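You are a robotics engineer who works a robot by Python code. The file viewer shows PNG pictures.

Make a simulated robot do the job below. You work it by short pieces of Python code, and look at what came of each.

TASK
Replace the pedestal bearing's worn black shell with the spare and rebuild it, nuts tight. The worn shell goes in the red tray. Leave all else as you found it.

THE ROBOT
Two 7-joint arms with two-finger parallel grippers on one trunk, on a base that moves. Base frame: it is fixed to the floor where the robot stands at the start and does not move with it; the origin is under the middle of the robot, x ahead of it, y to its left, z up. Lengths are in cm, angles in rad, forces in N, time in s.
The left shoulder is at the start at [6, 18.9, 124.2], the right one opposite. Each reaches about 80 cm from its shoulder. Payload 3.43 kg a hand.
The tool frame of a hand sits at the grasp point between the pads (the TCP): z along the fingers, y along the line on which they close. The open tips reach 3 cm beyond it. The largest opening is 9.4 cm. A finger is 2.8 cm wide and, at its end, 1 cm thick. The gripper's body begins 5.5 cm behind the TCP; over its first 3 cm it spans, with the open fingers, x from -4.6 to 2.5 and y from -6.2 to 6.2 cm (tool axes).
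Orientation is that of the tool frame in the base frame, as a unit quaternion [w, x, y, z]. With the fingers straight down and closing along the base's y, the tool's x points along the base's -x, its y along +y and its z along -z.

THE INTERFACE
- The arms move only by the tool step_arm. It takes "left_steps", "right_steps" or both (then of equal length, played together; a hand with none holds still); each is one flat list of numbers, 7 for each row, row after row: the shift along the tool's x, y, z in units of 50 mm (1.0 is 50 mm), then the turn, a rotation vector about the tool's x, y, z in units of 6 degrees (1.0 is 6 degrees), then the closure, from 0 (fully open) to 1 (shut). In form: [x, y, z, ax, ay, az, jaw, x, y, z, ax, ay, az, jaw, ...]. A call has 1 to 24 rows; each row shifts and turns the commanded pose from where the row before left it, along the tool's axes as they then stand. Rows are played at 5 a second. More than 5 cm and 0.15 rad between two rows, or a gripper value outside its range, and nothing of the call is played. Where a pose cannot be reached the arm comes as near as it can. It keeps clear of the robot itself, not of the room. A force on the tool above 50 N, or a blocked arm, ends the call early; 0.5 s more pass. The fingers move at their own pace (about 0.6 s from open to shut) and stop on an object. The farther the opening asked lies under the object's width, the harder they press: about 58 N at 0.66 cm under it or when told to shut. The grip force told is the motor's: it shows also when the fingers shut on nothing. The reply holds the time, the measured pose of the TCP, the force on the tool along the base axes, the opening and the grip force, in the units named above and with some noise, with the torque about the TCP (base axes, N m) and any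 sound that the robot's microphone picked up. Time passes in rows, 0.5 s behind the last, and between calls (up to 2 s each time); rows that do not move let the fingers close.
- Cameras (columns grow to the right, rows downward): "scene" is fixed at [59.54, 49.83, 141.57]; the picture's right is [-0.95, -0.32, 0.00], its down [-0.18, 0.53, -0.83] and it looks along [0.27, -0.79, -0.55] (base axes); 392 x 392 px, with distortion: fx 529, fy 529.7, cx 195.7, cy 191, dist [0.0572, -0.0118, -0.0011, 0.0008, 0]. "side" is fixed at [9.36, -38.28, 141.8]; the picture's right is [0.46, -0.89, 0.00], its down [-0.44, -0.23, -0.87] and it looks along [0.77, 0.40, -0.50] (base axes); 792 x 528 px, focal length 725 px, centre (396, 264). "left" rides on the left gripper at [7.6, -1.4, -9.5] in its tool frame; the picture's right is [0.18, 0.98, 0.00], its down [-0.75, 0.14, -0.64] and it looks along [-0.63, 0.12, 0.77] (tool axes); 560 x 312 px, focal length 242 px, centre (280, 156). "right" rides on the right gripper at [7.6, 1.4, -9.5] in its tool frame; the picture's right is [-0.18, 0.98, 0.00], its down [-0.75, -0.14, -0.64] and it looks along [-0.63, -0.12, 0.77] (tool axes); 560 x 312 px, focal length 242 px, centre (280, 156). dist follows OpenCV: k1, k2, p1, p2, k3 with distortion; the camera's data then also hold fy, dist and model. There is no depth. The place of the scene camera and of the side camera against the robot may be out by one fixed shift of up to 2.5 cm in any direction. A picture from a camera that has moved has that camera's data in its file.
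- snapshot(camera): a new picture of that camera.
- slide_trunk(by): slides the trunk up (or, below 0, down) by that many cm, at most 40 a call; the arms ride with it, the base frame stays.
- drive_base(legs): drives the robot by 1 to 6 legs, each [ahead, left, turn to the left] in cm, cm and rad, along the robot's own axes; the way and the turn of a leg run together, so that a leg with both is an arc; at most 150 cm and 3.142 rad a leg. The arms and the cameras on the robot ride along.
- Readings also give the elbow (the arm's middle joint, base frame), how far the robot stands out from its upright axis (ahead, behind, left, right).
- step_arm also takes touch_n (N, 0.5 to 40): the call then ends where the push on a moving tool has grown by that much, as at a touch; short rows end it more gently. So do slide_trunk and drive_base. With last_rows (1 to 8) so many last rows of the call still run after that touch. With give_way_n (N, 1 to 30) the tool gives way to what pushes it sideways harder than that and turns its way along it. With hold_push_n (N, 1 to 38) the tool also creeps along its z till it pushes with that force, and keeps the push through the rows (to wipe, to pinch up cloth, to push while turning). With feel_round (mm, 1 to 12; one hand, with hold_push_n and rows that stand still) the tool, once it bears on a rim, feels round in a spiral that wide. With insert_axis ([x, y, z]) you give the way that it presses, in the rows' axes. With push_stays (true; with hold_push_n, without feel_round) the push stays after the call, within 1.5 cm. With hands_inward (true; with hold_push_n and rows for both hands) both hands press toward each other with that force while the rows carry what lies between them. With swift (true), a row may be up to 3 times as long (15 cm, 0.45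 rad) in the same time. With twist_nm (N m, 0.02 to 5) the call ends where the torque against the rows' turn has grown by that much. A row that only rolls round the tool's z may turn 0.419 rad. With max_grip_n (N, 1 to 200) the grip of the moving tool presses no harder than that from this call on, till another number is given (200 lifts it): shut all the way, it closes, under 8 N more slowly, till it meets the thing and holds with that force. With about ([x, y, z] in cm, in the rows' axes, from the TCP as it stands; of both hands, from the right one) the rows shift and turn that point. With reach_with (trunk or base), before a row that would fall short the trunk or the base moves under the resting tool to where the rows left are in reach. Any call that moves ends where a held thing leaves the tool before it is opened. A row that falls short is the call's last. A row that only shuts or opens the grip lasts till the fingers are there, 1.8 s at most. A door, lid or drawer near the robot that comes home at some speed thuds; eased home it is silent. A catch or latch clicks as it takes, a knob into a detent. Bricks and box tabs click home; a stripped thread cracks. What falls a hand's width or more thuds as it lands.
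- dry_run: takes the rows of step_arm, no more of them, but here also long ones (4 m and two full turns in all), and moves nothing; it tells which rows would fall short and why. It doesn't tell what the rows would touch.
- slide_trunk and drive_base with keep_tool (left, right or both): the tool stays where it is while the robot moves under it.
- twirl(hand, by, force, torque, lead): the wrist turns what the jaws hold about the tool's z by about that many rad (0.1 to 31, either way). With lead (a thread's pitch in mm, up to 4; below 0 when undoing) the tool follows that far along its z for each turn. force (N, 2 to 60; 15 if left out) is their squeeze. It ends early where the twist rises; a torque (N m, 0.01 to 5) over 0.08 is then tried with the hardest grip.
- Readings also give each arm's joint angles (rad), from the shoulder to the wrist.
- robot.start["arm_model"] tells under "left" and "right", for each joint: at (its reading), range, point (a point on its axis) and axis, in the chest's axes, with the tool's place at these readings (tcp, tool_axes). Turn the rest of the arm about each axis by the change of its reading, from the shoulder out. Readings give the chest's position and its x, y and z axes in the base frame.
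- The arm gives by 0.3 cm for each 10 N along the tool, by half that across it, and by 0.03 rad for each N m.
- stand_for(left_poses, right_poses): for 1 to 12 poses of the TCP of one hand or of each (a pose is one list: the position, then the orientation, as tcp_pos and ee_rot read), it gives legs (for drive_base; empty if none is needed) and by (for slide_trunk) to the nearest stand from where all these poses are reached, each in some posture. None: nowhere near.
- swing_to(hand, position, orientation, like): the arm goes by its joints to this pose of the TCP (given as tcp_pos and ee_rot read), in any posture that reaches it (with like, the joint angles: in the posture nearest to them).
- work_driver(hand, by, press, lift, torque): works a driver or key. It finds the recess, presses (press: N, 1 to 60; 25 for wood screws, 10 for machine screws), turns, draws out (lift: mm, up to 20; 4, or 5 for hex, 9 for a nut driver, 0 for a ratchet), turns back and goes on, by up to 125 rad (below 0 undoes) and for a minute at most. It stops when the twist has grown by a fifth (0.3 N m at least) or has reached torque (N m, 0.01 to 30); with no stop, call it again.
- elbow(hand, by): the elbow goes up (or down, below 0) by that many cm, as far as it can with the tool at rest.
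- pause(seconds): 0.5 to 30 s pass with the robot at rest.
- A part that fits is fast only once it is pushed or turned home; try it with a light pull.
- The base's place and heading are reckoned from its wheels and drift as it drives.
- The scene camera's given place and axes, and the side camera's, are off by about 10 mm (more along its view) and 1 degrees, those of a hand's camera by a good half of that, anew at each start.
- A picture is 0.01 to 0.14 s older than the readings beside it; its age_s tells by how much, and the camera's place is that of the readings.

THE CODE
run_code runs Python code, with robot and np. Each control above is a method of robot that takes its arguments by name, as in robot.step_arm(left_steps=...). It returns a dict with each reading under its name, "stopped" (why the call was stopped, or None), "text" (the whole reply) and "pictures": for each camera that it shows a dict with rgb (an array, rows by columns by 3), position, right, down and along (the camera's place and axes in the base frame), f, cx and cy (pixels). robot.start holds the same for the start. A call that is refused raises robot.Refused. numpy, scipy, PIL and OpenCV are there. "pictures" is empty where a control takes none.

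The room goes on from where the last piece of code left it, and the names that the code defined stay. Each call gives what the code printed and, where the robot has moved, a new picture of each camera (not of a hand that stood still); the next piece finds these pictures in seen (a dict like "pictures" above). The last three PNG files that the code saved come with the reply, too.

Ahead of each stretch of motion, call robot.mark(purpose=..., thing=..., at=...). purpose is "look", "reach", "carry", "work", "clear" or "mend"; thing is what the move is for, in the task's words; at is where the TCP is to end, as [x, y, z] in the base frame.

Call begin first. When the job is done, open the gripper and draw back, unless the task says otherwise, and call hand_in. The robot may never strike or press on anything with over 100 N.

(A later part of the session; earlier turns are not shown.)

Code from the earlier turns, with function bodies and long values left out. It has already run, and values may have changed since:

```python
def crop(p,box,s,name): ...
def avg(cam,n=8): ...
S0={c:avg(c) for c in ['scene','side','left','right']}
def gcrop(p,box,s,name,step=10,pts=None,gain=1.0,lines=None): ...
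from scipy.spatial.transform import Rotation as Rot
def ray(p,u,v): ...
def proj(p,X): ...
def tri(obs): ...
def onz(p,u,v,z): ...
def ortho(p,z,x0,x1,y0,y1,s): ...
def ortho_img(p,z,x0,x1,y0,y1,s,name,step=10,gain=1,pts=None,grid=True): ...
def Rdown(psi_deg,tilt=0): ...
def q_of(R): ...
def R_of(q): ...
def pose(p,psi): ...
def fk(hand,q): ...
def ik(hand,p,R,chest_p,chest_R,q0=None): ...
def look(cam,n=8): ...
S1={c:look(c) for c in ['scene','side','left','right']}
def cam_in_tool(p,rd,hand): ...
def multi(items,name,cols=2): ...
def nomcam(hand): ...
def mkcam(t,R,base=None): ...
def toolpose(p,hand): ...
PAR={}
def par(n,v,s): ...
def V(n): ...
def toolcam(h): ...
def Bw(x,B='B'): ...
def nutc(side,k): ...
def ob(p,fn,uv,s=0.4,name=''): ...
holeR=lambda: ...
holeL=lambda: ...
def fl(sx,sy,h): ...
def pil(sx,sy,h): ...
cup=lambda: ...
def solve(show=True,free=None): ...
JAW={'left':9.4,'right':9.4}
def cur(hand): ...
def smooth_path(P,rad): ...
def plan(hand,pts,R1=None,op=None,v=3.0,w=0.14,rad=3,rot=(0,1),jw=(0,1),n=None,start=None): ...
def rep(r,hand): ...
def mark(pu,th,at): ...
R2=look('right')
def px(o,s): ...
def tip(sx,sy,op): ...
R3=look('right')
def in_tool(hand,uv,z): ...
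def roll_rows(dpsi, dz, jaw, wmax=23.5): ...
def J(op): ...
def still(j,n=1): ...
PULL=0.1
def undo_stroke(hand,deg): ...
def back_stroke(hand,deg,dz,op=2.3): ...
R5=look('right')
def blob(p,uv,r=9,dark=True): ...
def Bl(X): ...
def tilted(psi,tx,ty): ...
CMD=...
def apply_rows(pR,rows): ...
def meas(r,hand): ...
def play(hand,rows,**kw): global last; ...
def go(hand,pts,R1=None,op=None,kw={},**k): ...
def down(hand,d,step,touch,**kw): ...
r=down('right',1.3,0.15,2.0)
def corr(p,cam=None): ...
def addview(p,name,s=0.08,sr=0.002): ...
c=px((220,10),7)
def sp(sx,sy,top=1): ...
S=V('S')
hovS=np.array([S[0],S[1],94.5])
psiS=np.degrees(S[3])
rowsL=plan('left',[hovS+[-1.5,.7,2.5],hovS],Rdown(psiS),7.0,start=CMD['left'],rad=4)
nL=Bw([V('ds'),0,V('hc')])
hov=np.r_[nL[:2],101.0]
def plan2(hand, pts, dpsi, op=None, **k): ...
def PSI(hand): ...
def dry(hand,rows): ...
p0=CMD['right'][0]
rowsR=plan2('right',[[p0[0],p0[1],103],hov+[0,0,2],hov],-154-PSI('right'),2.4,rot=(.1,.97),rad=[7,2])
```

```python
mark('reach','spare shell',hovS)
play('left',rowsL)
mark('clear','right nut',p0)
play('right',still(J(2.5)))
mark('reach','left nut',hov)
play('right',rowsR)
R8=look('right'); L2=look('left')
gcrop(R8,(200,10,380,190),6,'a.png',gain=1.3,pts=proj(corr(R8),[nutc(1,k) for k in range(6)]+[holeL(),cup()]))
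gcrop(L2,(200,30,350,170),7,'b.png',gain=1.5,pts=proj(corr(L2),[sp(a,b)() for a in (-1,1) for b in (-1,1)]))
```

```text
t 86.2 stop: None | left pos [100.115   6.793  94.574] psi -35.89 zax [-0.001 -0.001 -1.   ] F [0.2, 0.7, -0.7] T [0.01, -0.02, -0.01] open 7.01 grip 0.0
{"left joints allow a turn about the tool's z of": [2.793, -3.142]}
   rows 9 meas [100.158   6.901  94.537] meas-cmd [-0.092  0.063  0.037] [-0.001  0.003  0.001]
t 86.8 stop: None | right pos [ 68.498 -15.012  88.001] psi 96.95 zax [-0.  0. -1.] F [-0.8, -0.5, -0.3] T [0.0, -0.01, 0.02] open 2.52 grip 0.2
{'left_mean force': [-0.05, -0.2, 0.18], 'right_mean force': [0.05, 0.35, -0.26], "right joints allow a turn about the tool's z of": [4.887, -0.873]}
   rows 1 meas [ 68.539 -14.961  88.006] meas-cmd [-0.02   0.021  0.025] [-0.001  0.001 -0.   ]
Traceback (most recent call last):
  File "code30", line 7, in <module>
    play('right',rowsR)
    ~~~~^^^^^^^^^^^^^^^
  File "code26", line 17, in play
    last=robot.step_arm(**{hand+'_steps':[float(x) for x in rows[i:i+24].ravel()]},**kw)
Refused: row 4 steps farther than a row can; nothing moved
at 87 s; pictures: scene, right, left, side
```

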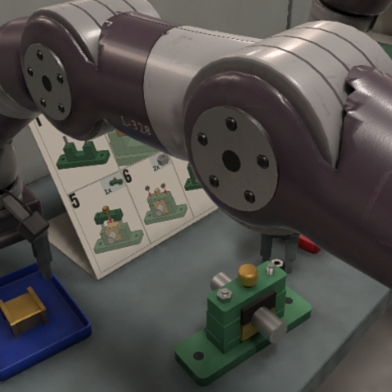

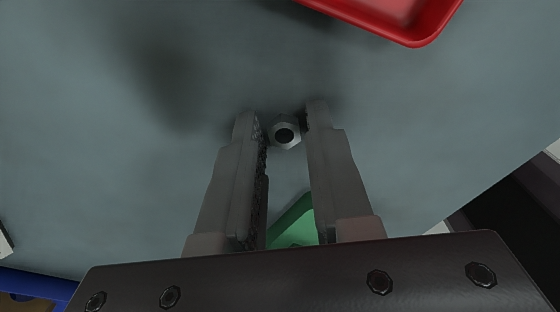

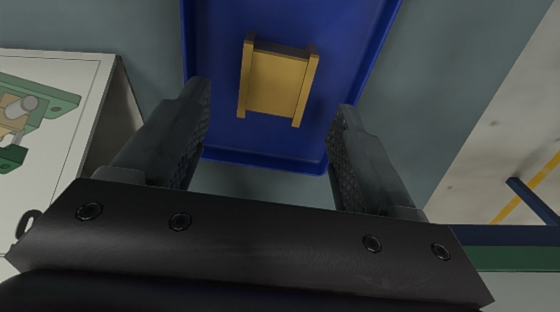

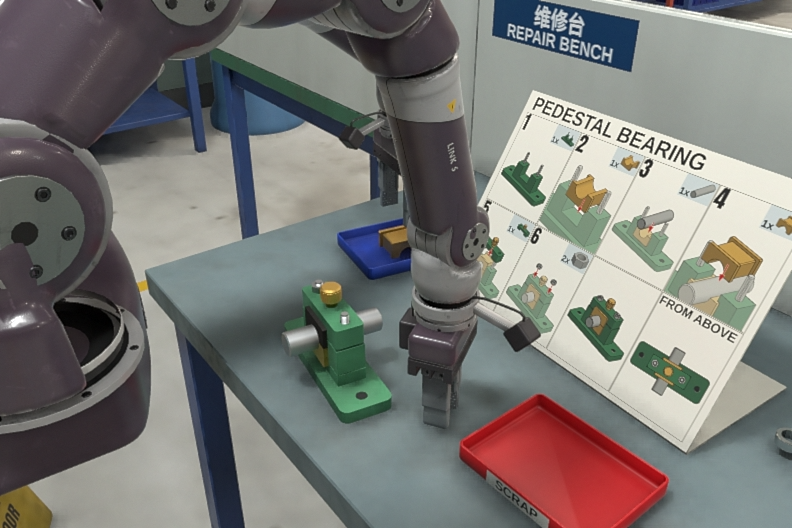

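```python
Rpark=look('right')
mark('reach','left nut',hov)
go('right',[[p0[0],p0[1],103],hov+[0,0,2],hov],Rdown(-34),2.4,rot=(.08,.99),rad=[7,2],w=0.147)
R8=look('right'); L2=look('left')
gcrop(R8,(100,10,400,190),4,'a.png',gain=1.3,pts=proj(corr(R8),[nutc(1,k) for k in range(6)]+[holeL(),holeR(),cup()]))
gcrop(L2,(200,20,350,160),7,'b.png',gain=1.5,pts=proj(corr(L2),[sp(a,b)() for a in (-1,1) for b in (-1,1)]))
```

```text
t 91.3 stop: None | right pos [ 72.307   3.344 101.108] psi -33.92 zax [ 0.005 -0.006 -1.   ] F [0.3, 0.2, -0.8] T [0.01, -0.01, -0.01] open 2.52 grip 0.0
{"right joints allow a turn about the tool's z of": [2.094, -3.665]}
   rows 20 meas [ 72.269   3.332 101.109] meas-cmd [ 0.009 -0.     0.109] [-0.005 -0.004  0.002]
at 91 s; pictures: scene, right, side, a.png, b.png
```

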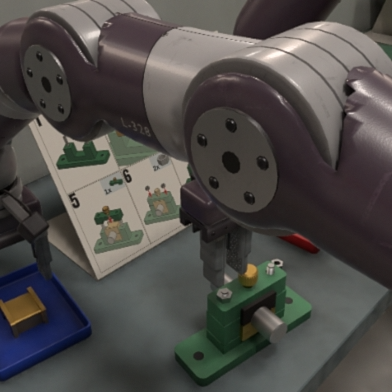

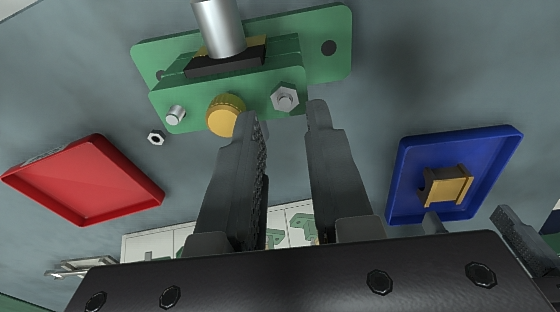

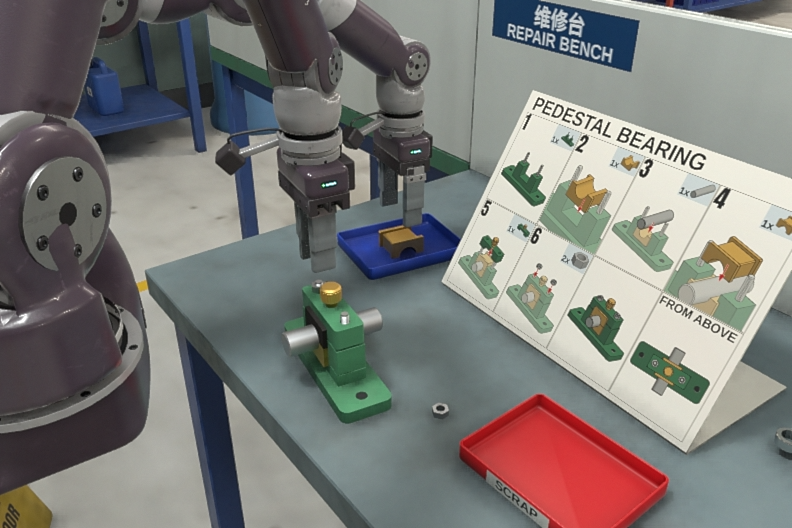

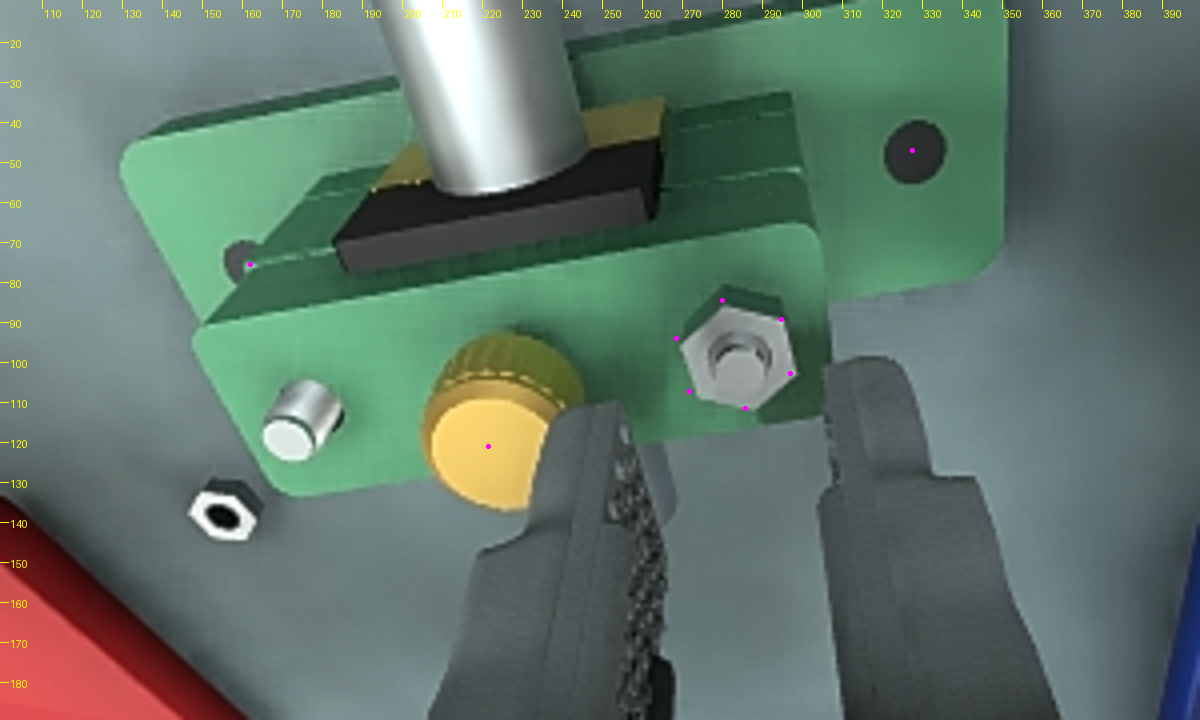

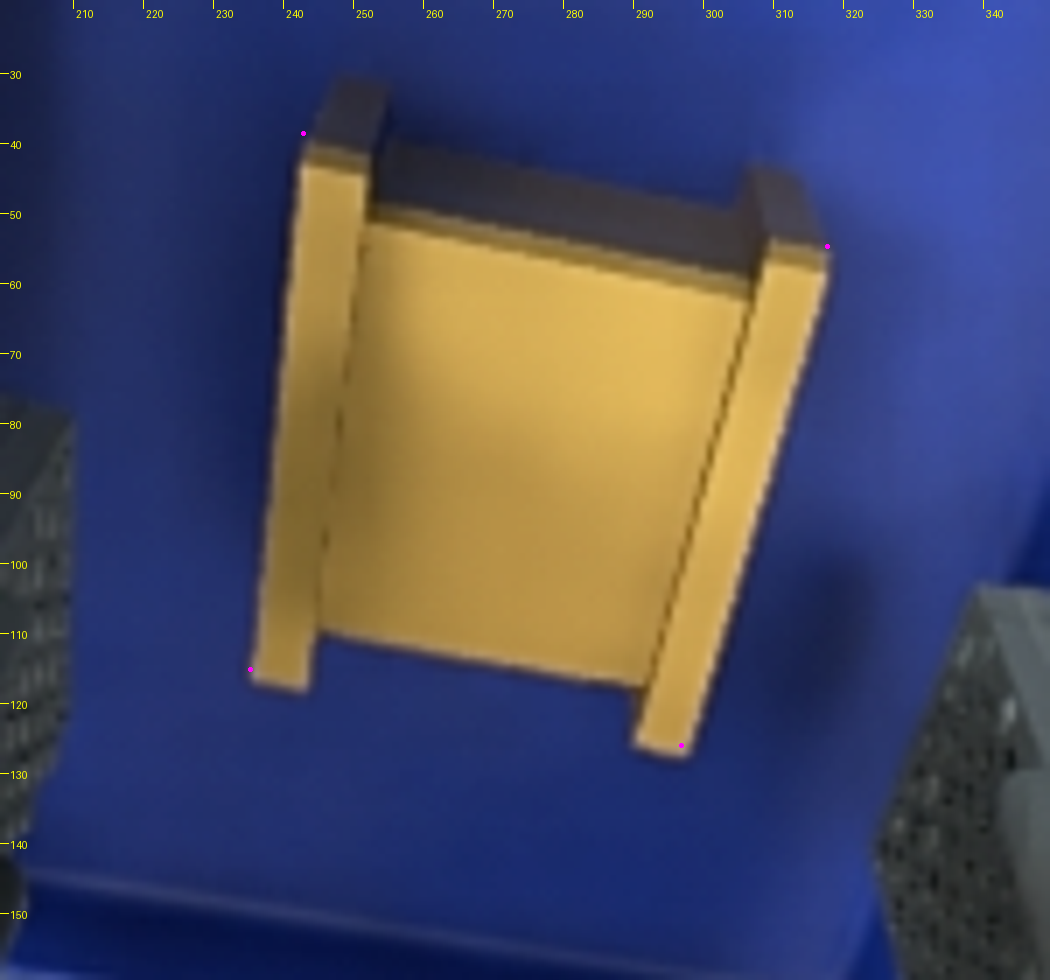

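```python
addview(R8,'v_r8'); c=px((100,10),4)
for k,XY in zip([1,0,5,4,3,2],[(726,304),(786,321),(798,375),(750,411),(693,394),(680,341)]): ob(R8,lambda k=k:nutc(1,k),c(*XY),.5,'r8 nut')
ob(R8,holeL,blob(R8,(328,47),13),.3,'r8 hole'); ob(R8,pil(1,1,'hb'),c(791,91),.6,'r8 pil'); ob(R8,pil(-1,1,'hb'),c(323,177),.6,'r8 pil')
par('hst',10.05,.3); ob(R8,lambda:Bw([-V('ds'),0,V('hst')]),c(288,439),.4,'r8 stud')
PAR['hb'][1][:]=1.5; PAR['hb'][2][:]=.05; PAR['B'][1][2]=84.96; PAR['B'][2][2]=.06
solve(False); print(V('B'),V('ds'),V('hc'),V('hn'),V('hst'),V('dL'),V('v_r8'),V('c_right'))
nL=Bw([V('ds'),0,V('hc')]); print(nL, 'true tcp',R8['tcp']+V('v_r8')[:3],'cmd',CMD['right'][0])
```

```text
[70.052  0.16  84.996  0.959] 3.8971069294671183 9.125528401756 9.878466452747668 10.291250773587187 0.037192039716741954 [-0.05  -0.006 -0.028  0.001 -0.    -0.001] [-0.195 -0.68   1.006 -0.015 -0.004 -0.001]
[72.29   3.351 94.122] true tcp [ 72.258   3.338 101.08 ] cmd [ 72.259   3.333 101.   ]
at 91 s; pictures: none, as the robot has not moved
```

```python
tg=np.r_[nL[:2],97.17]
mark('reach','left nut',tg)
r=go('right',[tg],Rdown(-33.5),None,v=1.0,kw=dict(touch_n=4))
R9=look('right')
if not r['stopped']:
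    mark('work','left nut',tg+[0,0,.9])
    r=play('right',still(1)+[[0,0,0,0,0,-.5,1]]*2+[[0,0,0,0,0,-1,1]]+roll_rows(168,0.075,1)+[[0,0,-PULL/5,0,0,0,1]]+still(1,2),max_grip_n=58,twist_nm=0.8)
turnsL=0.5
multi([(R9,(220,70,350,190),5,dict(gain=1.2)),(look('right'),(220,70,350,190),5,dict(gain=1.6))],'a.png')
def basecheck():
    a,b=look('side',4),look('scene',4); u1,u2=blob(a,(361,395)),blob(b,(198,355)); print('holes',u1-[361.07,395.1],u2-[198.1,355.57]); return a,b
basecheck();
```

```text
t 93.3 stop: None | right pos [72.39   3.318 97.22 ] psi -33.35 zax [ 0.001 -0.006 -1.   ] F [0.6, -0.5, 1.9] T [-0.01, -0.01, 0.03] open 2.53 grip 0.3
{"right joints allow a turn about the tool's z of": [2.269, -3.665]}
   rows 7 meas [72.24   3.379 97.23 ] meas-cmd [-0.05   0.028  0.06 ] [-0.005 -0.001  0.004]
t 97.0 stop: None | right pos [72.275  3.432 97.356] psi 146.69 zax [-0.005  0.    -1.   ] F [-1.9, 0.7, -3.5] T [0.02, -0.01, -0.01] open 1.6 grip 57.6
{'left_mean force': [-0.16, -0.03, 0.09], 'right_mean force': [-1.57, 0.54, -3.12], "right joints allow a turn about the tool's z of": [5.411, -0.524]}
   rows 16 meas [72.268  3.436 97.348] meas-cmd [-0.022  0.085  0.003] [-0.001  0.003  0.003]
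holes [ 0.08  -0.098] [-0.165  0.007]
at 97 s; pictures: scene, right, side, a.png
```

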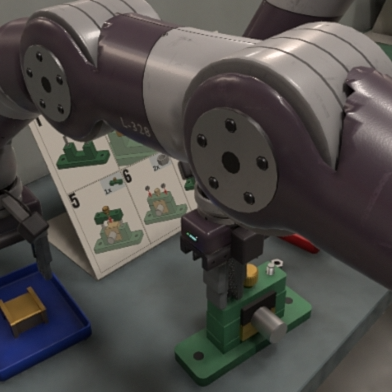

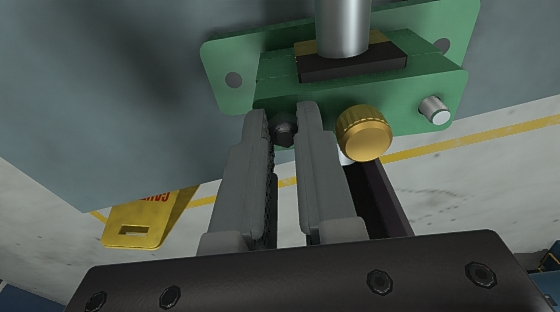

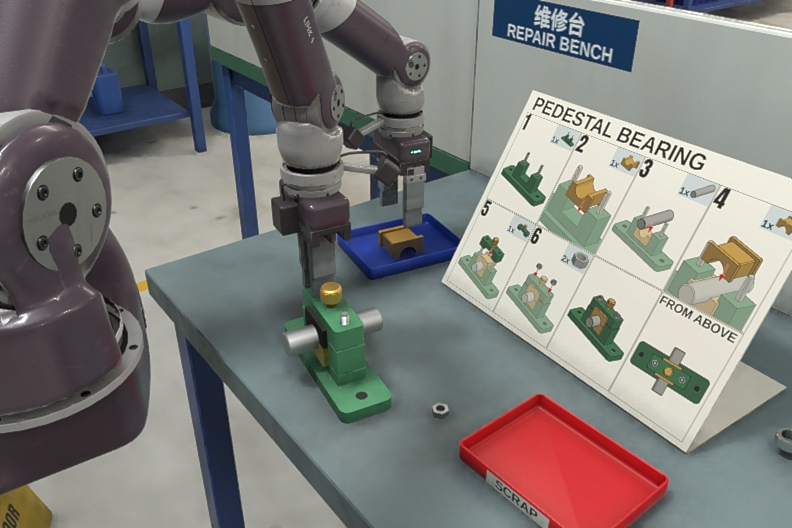

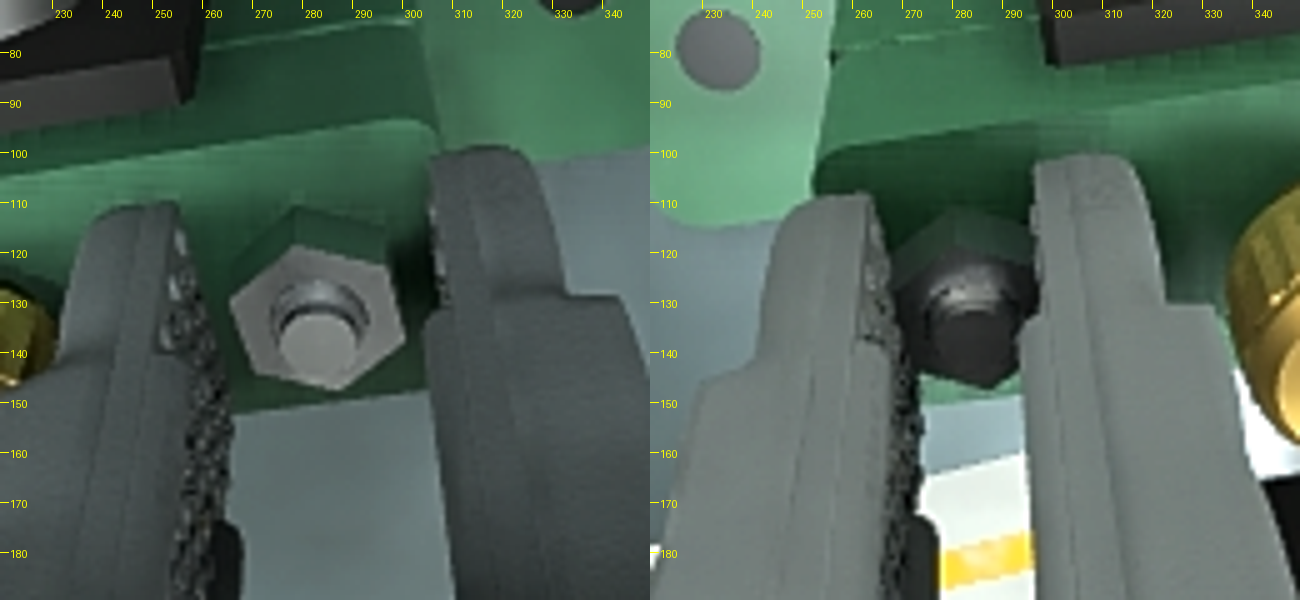

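```python
R10=look('right',4)
dz=-PULL
for i in range(7):
    r=back_stroke('right',-300,dz)
    if r['stopped']: break
    if i<4:
        r=play('right',still(1)+roll_rows(300,0.125,1),max_grip_n=25); dz=0
    else:
        r=undo_stroke('right',300); dz=-PULL
    turnsL+=300/360; print('turns',turnsL)
    if r['stopped'] or (i>=4 and r['right_mean force'][2]>-1.8) or i==5: break
gcrop(look('right'),(220,70,350,190),6,'a.png',gain=1.6)
basecheck();
```

```text
t 101.7 stop: None | right pos [72.405  3.321 97.239] psi -153.56 zax [-0.002  0.002 -1.   ] F [0.3, -0.1, -0.1] T [-0.02, -0.02, 0.04] open 2.3 grip 0.1
{"right joints allow a turn about the tool's z of": [0.175, -5.76]}
   rows 16 meas [72.362  3.285 97.194] meas-cmd [ 0.073 -0.066 -0.051] [ 0.003  0.002 -0.001]
t 105.9 stop: None | right pos [72.22   3.302 97.313] psi 146.78 zax [-0.003  0.001 -1.   ] F [-1.1, 1.2, -1.7] T [0.03, -0.05, 0.06] open 1.6 grip 20.9
{"right joints allow a turn about the tool's z of": [5.411, -0.524]}
   rows 16 meas [72.195  3.361 97.377] meas-cmd [-0.094  0.01   0.007] [-0.     0.003  0.005]
turns 1.3333333333333335
t 109.5 stop: None | right pos [72.35   3.351 97.438] psi -153.73 zax [-0.006  0.003 -1.   ] F [0.0, 0.4, 0.2] T [0.02, -0.04, -0.01] open 2.34 grip 0.0
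{"right joints allow a turn about the tool's z of": [0.175, -5.76]}
   rows 16 meas [72.37   3.32  97.409] meas-cmd [ 0.08  -0.031  0.039] [ 0.002  0.004 -0.004]
t 113.7 stop: None | right pos [72.354  3.391 97.5  ] psi 146.64 zax [-0.001  0.003 -1.   ] F [-0.8, -0.8, -0.1] T [-0.02, 0.1, 0.0] open 1.62 grip 21.0
{"right joints allow a turn about the tool's z of": [5.411, -0.524]}
   rows 16 meas [72.292  3.406 97.515] meas-cmd [0.002 0.055 0.02 ] [0.002 0.001 0.002]
turns 2.166666666666667
t 117.5 stop: None | right pos [72.342  3.299 97.509] psi -153.80 zax [-0.001  0.    -1.   ] F [1.2, -0.2, 0.0] T [0.01, 0.03, 0.03] open 2.32 grip 0.0
{"right joints allow a turn about the tool's z of": [0.175, -5.76]}
   rows 16 meas [72.301  3.325 97.464] meas-cmd [ 0.012 -0.026 -0.031] [ 0.    -0.    -0.006]
t 121.6 stop: None | right pos [72.427  3.309 97.62 ] psi 146.48 zax [-0.002 -0.002 -1.   ] F [-2.8, -0.6, 2.1] T [0.0, -0.01, -0.02] open 1.63 grip 21.1
{"right joints allow a turn about the tool's z of": [5.411, -0.524]}
   rows 16 meas [72.333  3.285 97.65 ] meas-cmd [ 0.044 -0.066  0.03 ] [-0.002  0.001  0.   ]
turns 3.0000000000000004
t 125.5 stop: None | right pos [72.288  3.421 97.604] psi -153.71 zax [-0.002  0.    -1.   ] F [0.1, -0.7, 0.1] T [0.0, -0.01, 0.0] open 2.35 grip 0.1
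{"right joints allow a turn about the tool's z of": [0.175, -5.76]}
   rows 16 meas [72.249  3.331 97.597] meas-cmd [-0.04  -0.02  -0.023] [ 0.     0.    -0.004]
t 129.5 stop: None | right pos [72.221  3.469 97.838] psi 146.69 zax [ 0. -0. -1.] F [-1.0, -0.1, -0.9] T [-0.1, 0.1, 0.01] open 1.62 grip 21.5
{"right joints allow a turn about the tool's z of": [5.411, -0.524]}
   rows 16 meas [72.231  3.355 97.869] meas-cmd [-0.059  0.004  0.124] [-0.001  0.     0.004]
turns 3.833333333333334
t 133.4 stop: None | right pos [72.36   3.281 97.736] psi -153.73 zax [-0.006 -0.001 -1.   ] F [-0.4, 0.6, -0.5] T [0.02, 0.01, -0.02] open 2.3 grip 0.0
{"right joints allow a turn about the tool's z of": [0.175, -5.76]}
   rows 16 meas [72.36   3.31  97.798] meas-cmd [ 0.071 -0.041  0.053] [-0.001  0.004 -0.004]
t 137.7 stop: None | right pos [72.323  3.355 97.8  ] psi 146.40 zax [-0.002 -0.002 -1.   ] F [-1.9, 0.6, -3.6] T [-0.01, -0.04, 0.03] open 1.63 grip 21.4
{'left_mean force': [0.18, -0.16, -0.24], 'right_mean force': [-1.35, 0.58, -3.15], "right joints allow a turn about the tool's z of": [5.411, -0.524]}
   rows 19 meas [72.311  3.327 97.785] meas-cmd [ 0.022 -0.024 -0.185] [-0.002  0.001 -0.002]
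turns 4.666666666666667
t 141.6 stop: None | right pos [72.331  3.385 97.883] psi -153.67 zax [-0.002  0.    -1.   ] F [0.1, 0.0, -0.4] T [-0.01, 0.0, -0.01] open 2.31 grip 0.0
{"right joints allow a turn about the tool's z of": [0.175, -5.76]}
   rows 16 meas [72.31   3.343 97.832] meas-cmd [ 0.021 -0.008 -0.038] [ 0.002  0.001 -0.003]
t 145.9 stop: None | right pos [72.417  3.46  98.133] psi 146.32 zax [-0.004  0.    -1.   ] F [-0.3, 0.0, 0.6] T [0.03, 0.01, -0.02] open 1.59 grip 21.5
{'left_mean force': [-0.21, 0.0, -0.11], 'right_mean force': [-0.4, 0.08, -0.02], "right joints allow a turn about the tool's z of": [5.411, -0.524]}
   rows 19 meas [72.303  3.39  98.132] meas-cmd [0.014 0.039 0.037] [-0.     0.004 -0.001]
turns 5.5
holes [ 0.192 -0.071] [-0.336 -0.323]
at 146 s; pictures: scene, right, side, a.png
```

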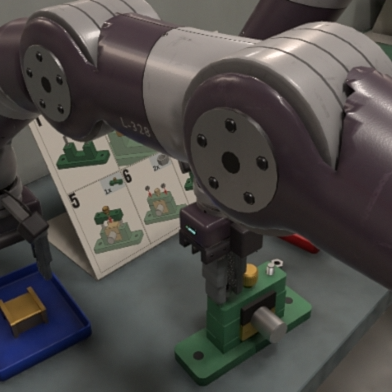

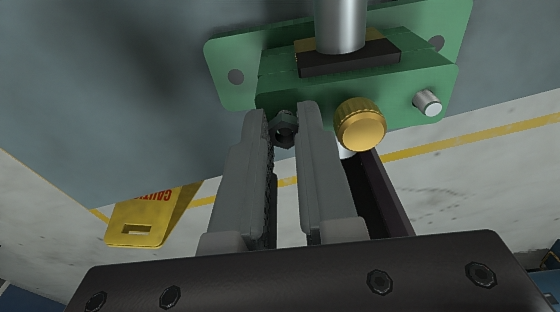

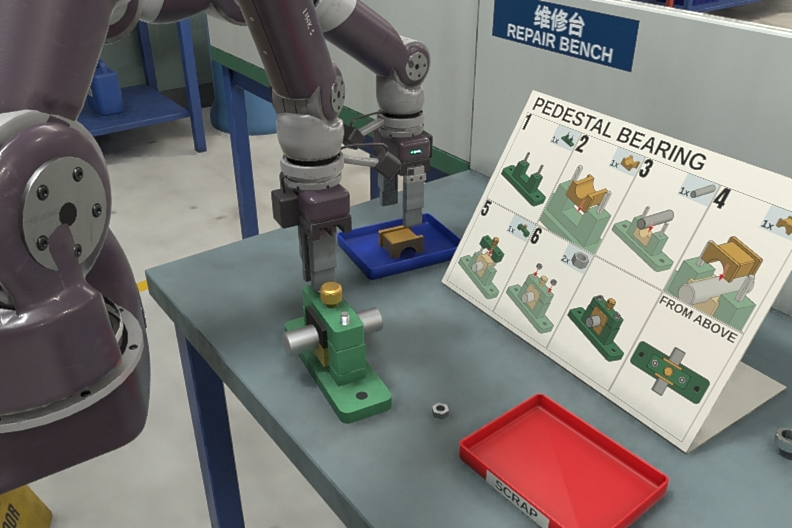

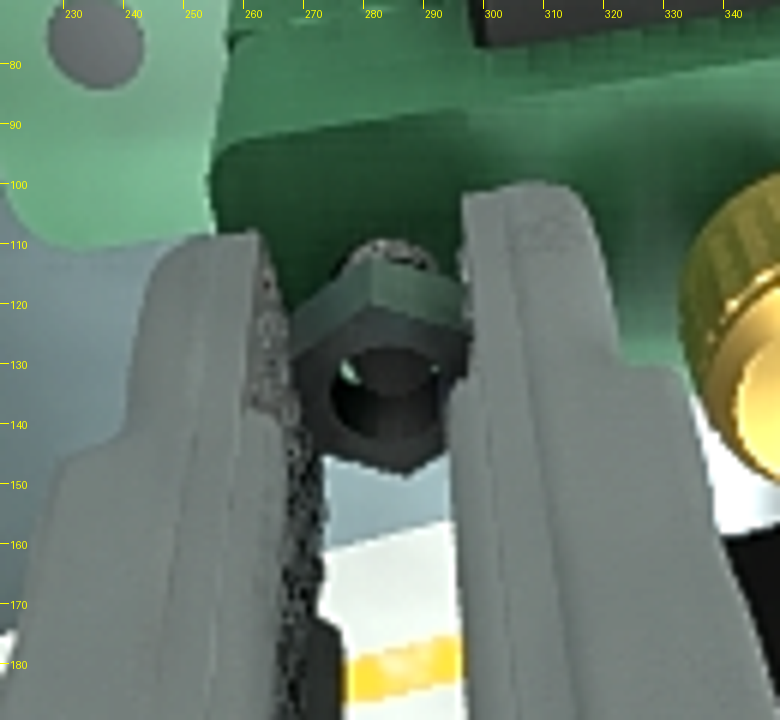

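```python
STUD_L=CMD['right']
parkL=np.array([62.6,-14.3,88.07])
mark('carry','left nut',parkL)
p0=CMD['right'][0]
rows=plan('right',[p0+[0,0,4.2],[parkL[0],parkL[1],102],parkL+[0,0,.4]],Rdown(100),start=CMD['right'],rot=(.1,.9),rad=[2,6],v=2.5)
play('right',list(rows)+[[0,0,.25/5,0,0,0,1],[0,0,.15/5,0,0,0,1]])
PARK_L=CMD['right']
mark('clear','left nut',parkL)
play('right',still(J(2.6)))
Lpark=look('right')
a,b=basecheck()
gcrop(a,(275,270,470,460),5,'a.png')
gcrop(b,(168,235,320,392),6,'b.png',gain=1.4)
```

```text
t 150.2 stop: None | right pos [ 62.594 -14.401  87.957] psi 99.91 zax [ 0.003  0.001 -1.   ] F [0.1, 0.9, -0.7] T [0.03, -0.01, 0.0] open 1.59 grip 21.7
{"right joints allow a turn about the tool's z of": [5.061, -0.873]}
   rows 19 meas [ 62.602 -14.411  88.023] meas-cmd [ 0.002 -0.111 -0.047] [ 0.001 -0.003 -0.001]
t 151.0 stop: None | right pos [ 62.517 -14.368  88.029] psi 99.99 zax [ 0.002  0.001 -1.   ] F [0.4, -1.8, 0.5] T [0.0, 0.01, -0.03] open 2.65 grip 0.1
{'left_mean force': [0.0, -0.09, -0.05], 'right_mean force': [-0.2, 0.1, -0.07], "right joints allow a turn about the tool's z of": [5.061, -0.873]}
   rows 1 meas [ 62.564 -14.349  88.015] meas-cmd [-0.036 -0.049 -0.055] [-0.    -0.002 -0.002]
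holes [ 0.291 -0.024] [-0.428 -0.181]
at 151 s; pictures: scene, right, side, a.png, b.png
```

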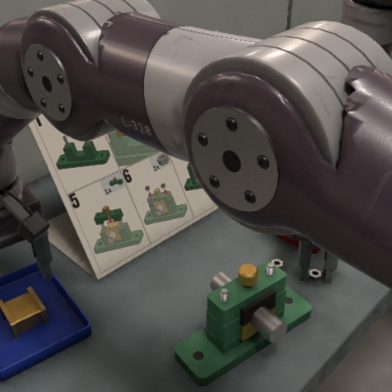

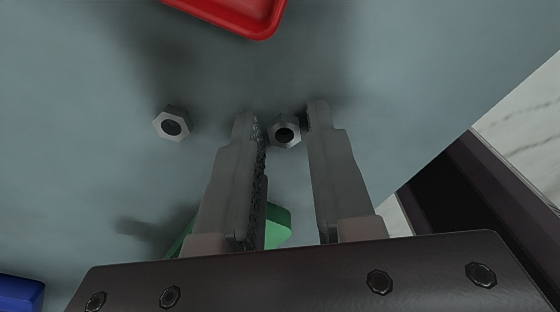

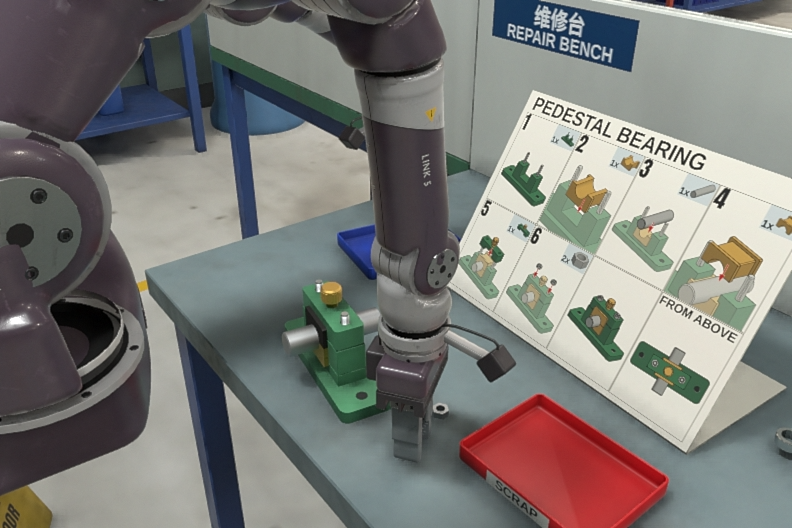

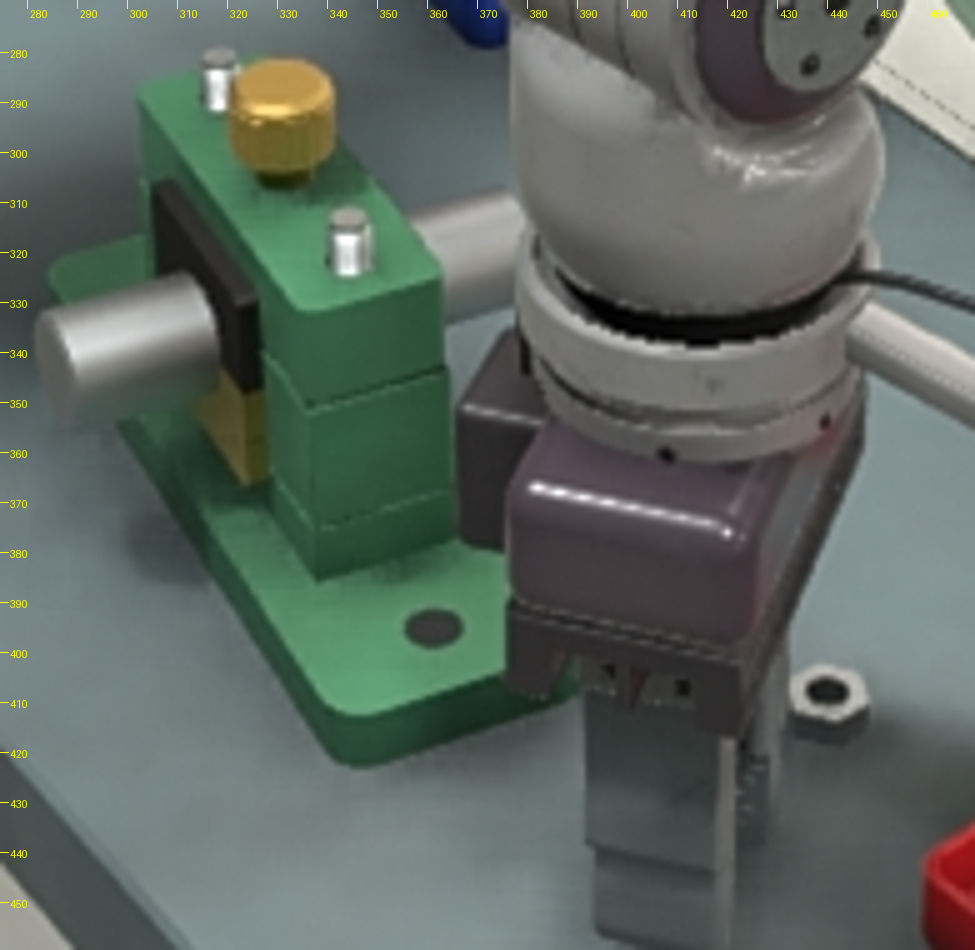

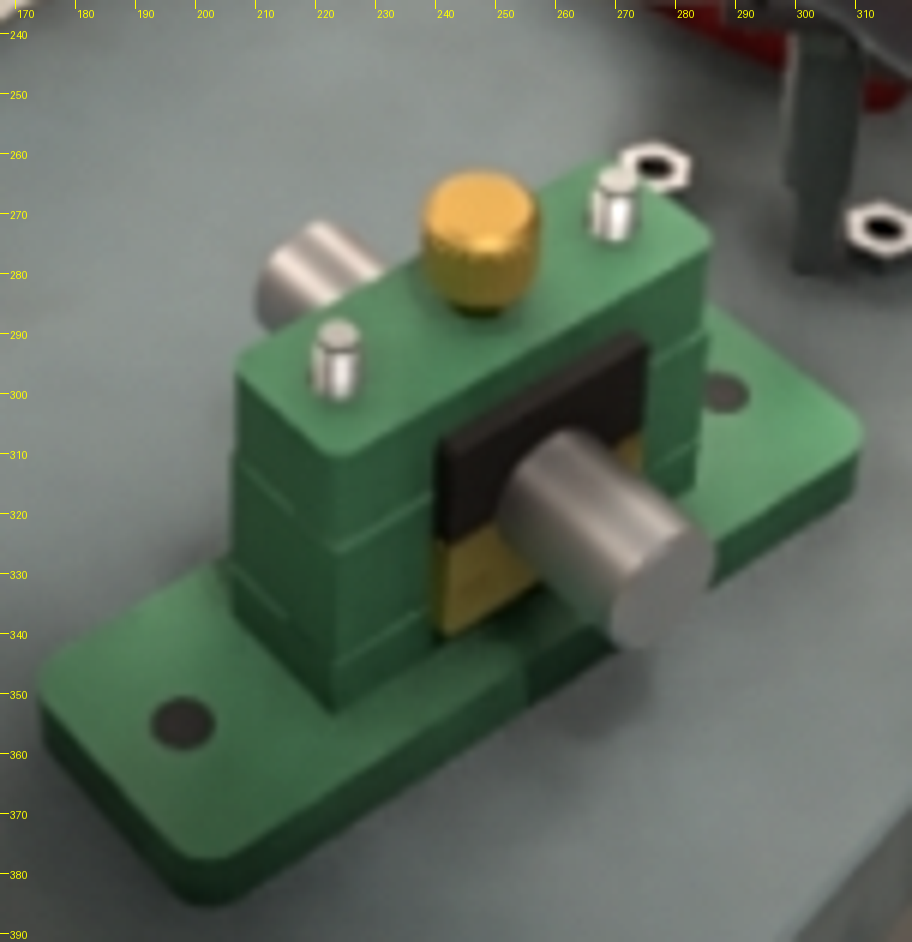

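```python
psiB=np.degrees(V('B')[3]); print(psiB, V('B')[2]+np.array([V(k) for k in ['hf','hs','hp','hc','hst']]))
ctr=V('B')[:2]+[0.03,-0.02]
capg=np.r_[ctr,96.22]
mark('reach','bearing cap',capg)
p0=CMD['right'][0]
go('right',[[p0[0],p0[1],102.5],np.r_[ctr,102.5],capg],Rdown(psiB),5.0,rot=(.1,.8),jw=(.15,.7),rad=[6,2.5],v=2.5)
R11=look('right')
gcrop(R11,(180,0,400,200),5,'a.png',gain=1.3,pts=proj(corr(R11),[Bw([-V('ds'),0,V('hst')]),holeR(),cup()]))
gcrop(look('side'),(275,250,405,400),6,'b.png')
```

```text
54.96804954679154 [92.996 90.45  91.42  94.122 95.288]
t 154.5 stop: None | right pos [70.059  0.042 96.15 ] psi 55.03 zax [-0.001  0.003 -1.   ] F [0.2, -0.2, -0.3] T [0.01, -0.01, -0.01] open 5.03 grip 0.0
{"right joints allow a turn about the tool's z of": [3.84, -2.094]}
   rows 16 meas [70.085  0.101 96.195] meas-cmd [ 0.002 -0.039 -0.025] [0.001 0.001 0.001]
at 154 s; pictures: scene, right, side, a.png, b.png
```

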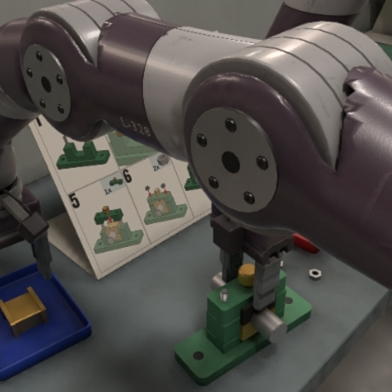

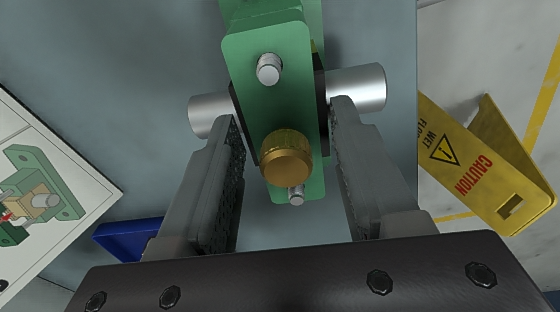

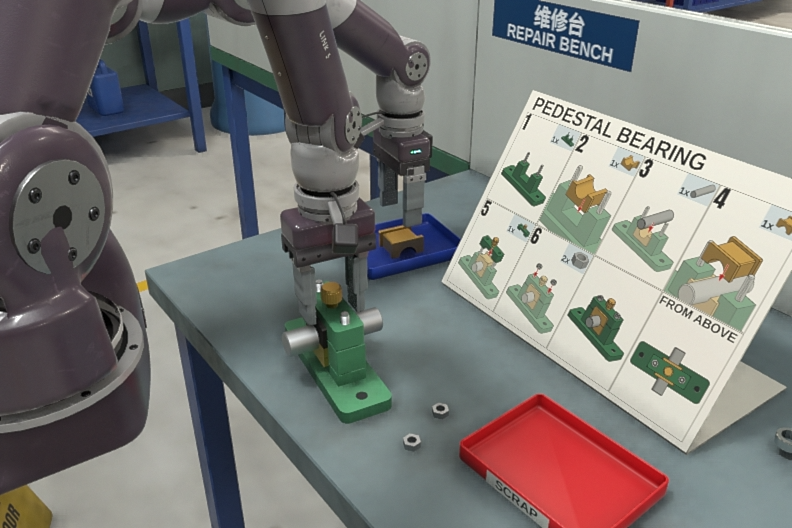

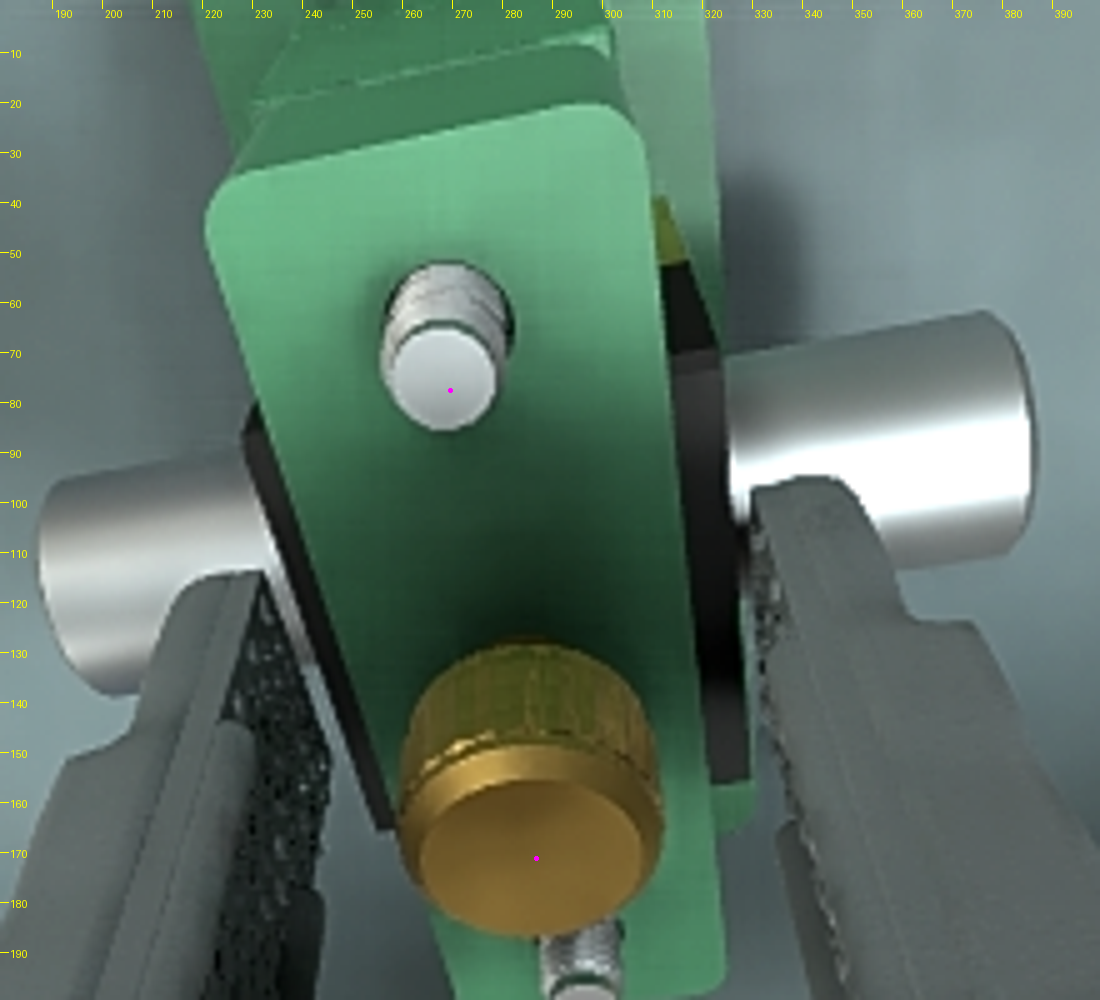

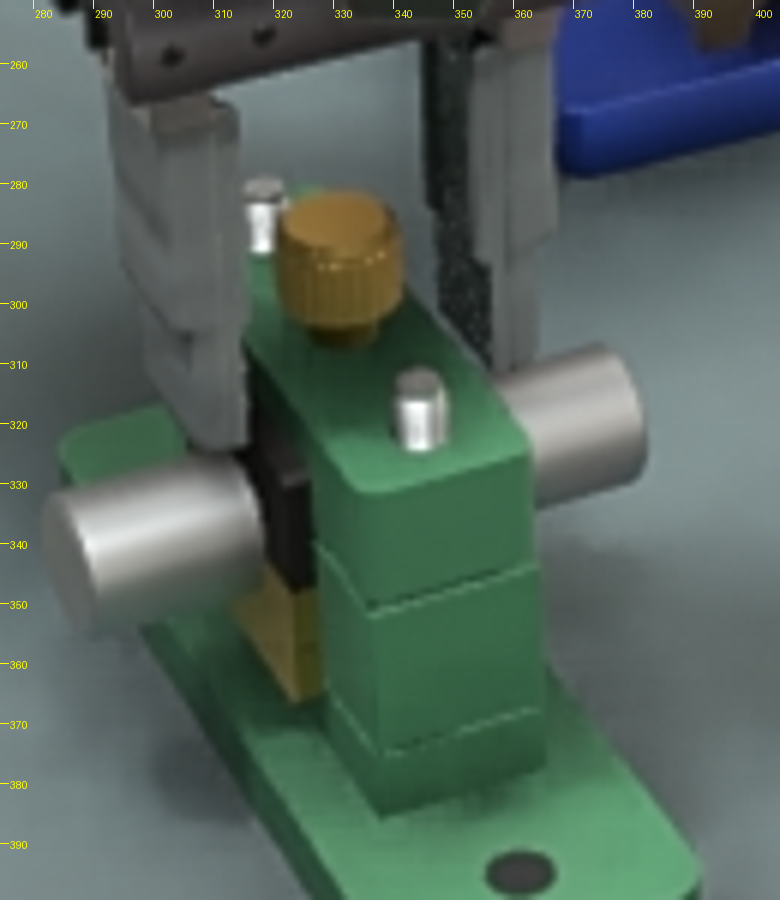

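```python
r=play('right',still(1),max_grip_n=45); print(r['right_mean force'])
R12=look('right'); CAP_G=CMD['right']
if 3.1<r['right_opening']<3.7:
    mark('carry','bearing cap',capg+[0,0,5])
    r=go('right',[capg+[0,0,5]],v=0.6,kw=dict(touch_n=14))
    R13=look('right')
    multi([(R12,(180,0,400,220),3,dict(gain=1.2)),(R13,(180,0,400,220),3,dict(gain=1.2))],'a.png')
    a,b=basecheck()
    gcrop(a,(275,220,405,400),6,'b.png')
    gcrop(b,(168,215,320,392),6,'c.png',gain=1.4)
```

```text
t 155.2 stop: None | right pos [70.018  0.147 96.238] psi 55.02 zax [-0.001 -0.003 -1.   ] F [-1.0, 1.6, 0.4] T [-0.04, -0.05, 0.01] open 3.53 grip 35.5
{'left_mean force': [0.31, -0.04, -0.05], 'right_mean force': [-0.28, -0.03, 0.81], "right joints allow a turn about the tool's z of": [3.84, -2.094]}
   rows 1 meas [70.059  0.113 96.234] meas-cmd [-0.024 -0.026  0.014] [-0.003  0.002  0.   ]
[-0.28, -0.03, 0.81]
t 158.0 stop: None | right pos [ 70.089   0.159 101.27 ] psi 55.09 zax [ 0.004 -0.    -1.   ] F [0.1, -0.4, -5.6] T [-0.02, 0.01, -0.01] open 3.6 grip 40.9
{"right joints allow a turn about the tool's z of": [3.84, -2.094]}
   rows 11 meas [ 70.095   0.085 101.215] meas-cmd [ 0.012 -0.055 -0.005] [-0.    -0.002  0.002]
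holes [ 0.223 -0.073] [-0.34  -0.322]
at 158 s; pictures: scene, right, side, a.png, b.png, c.png
```

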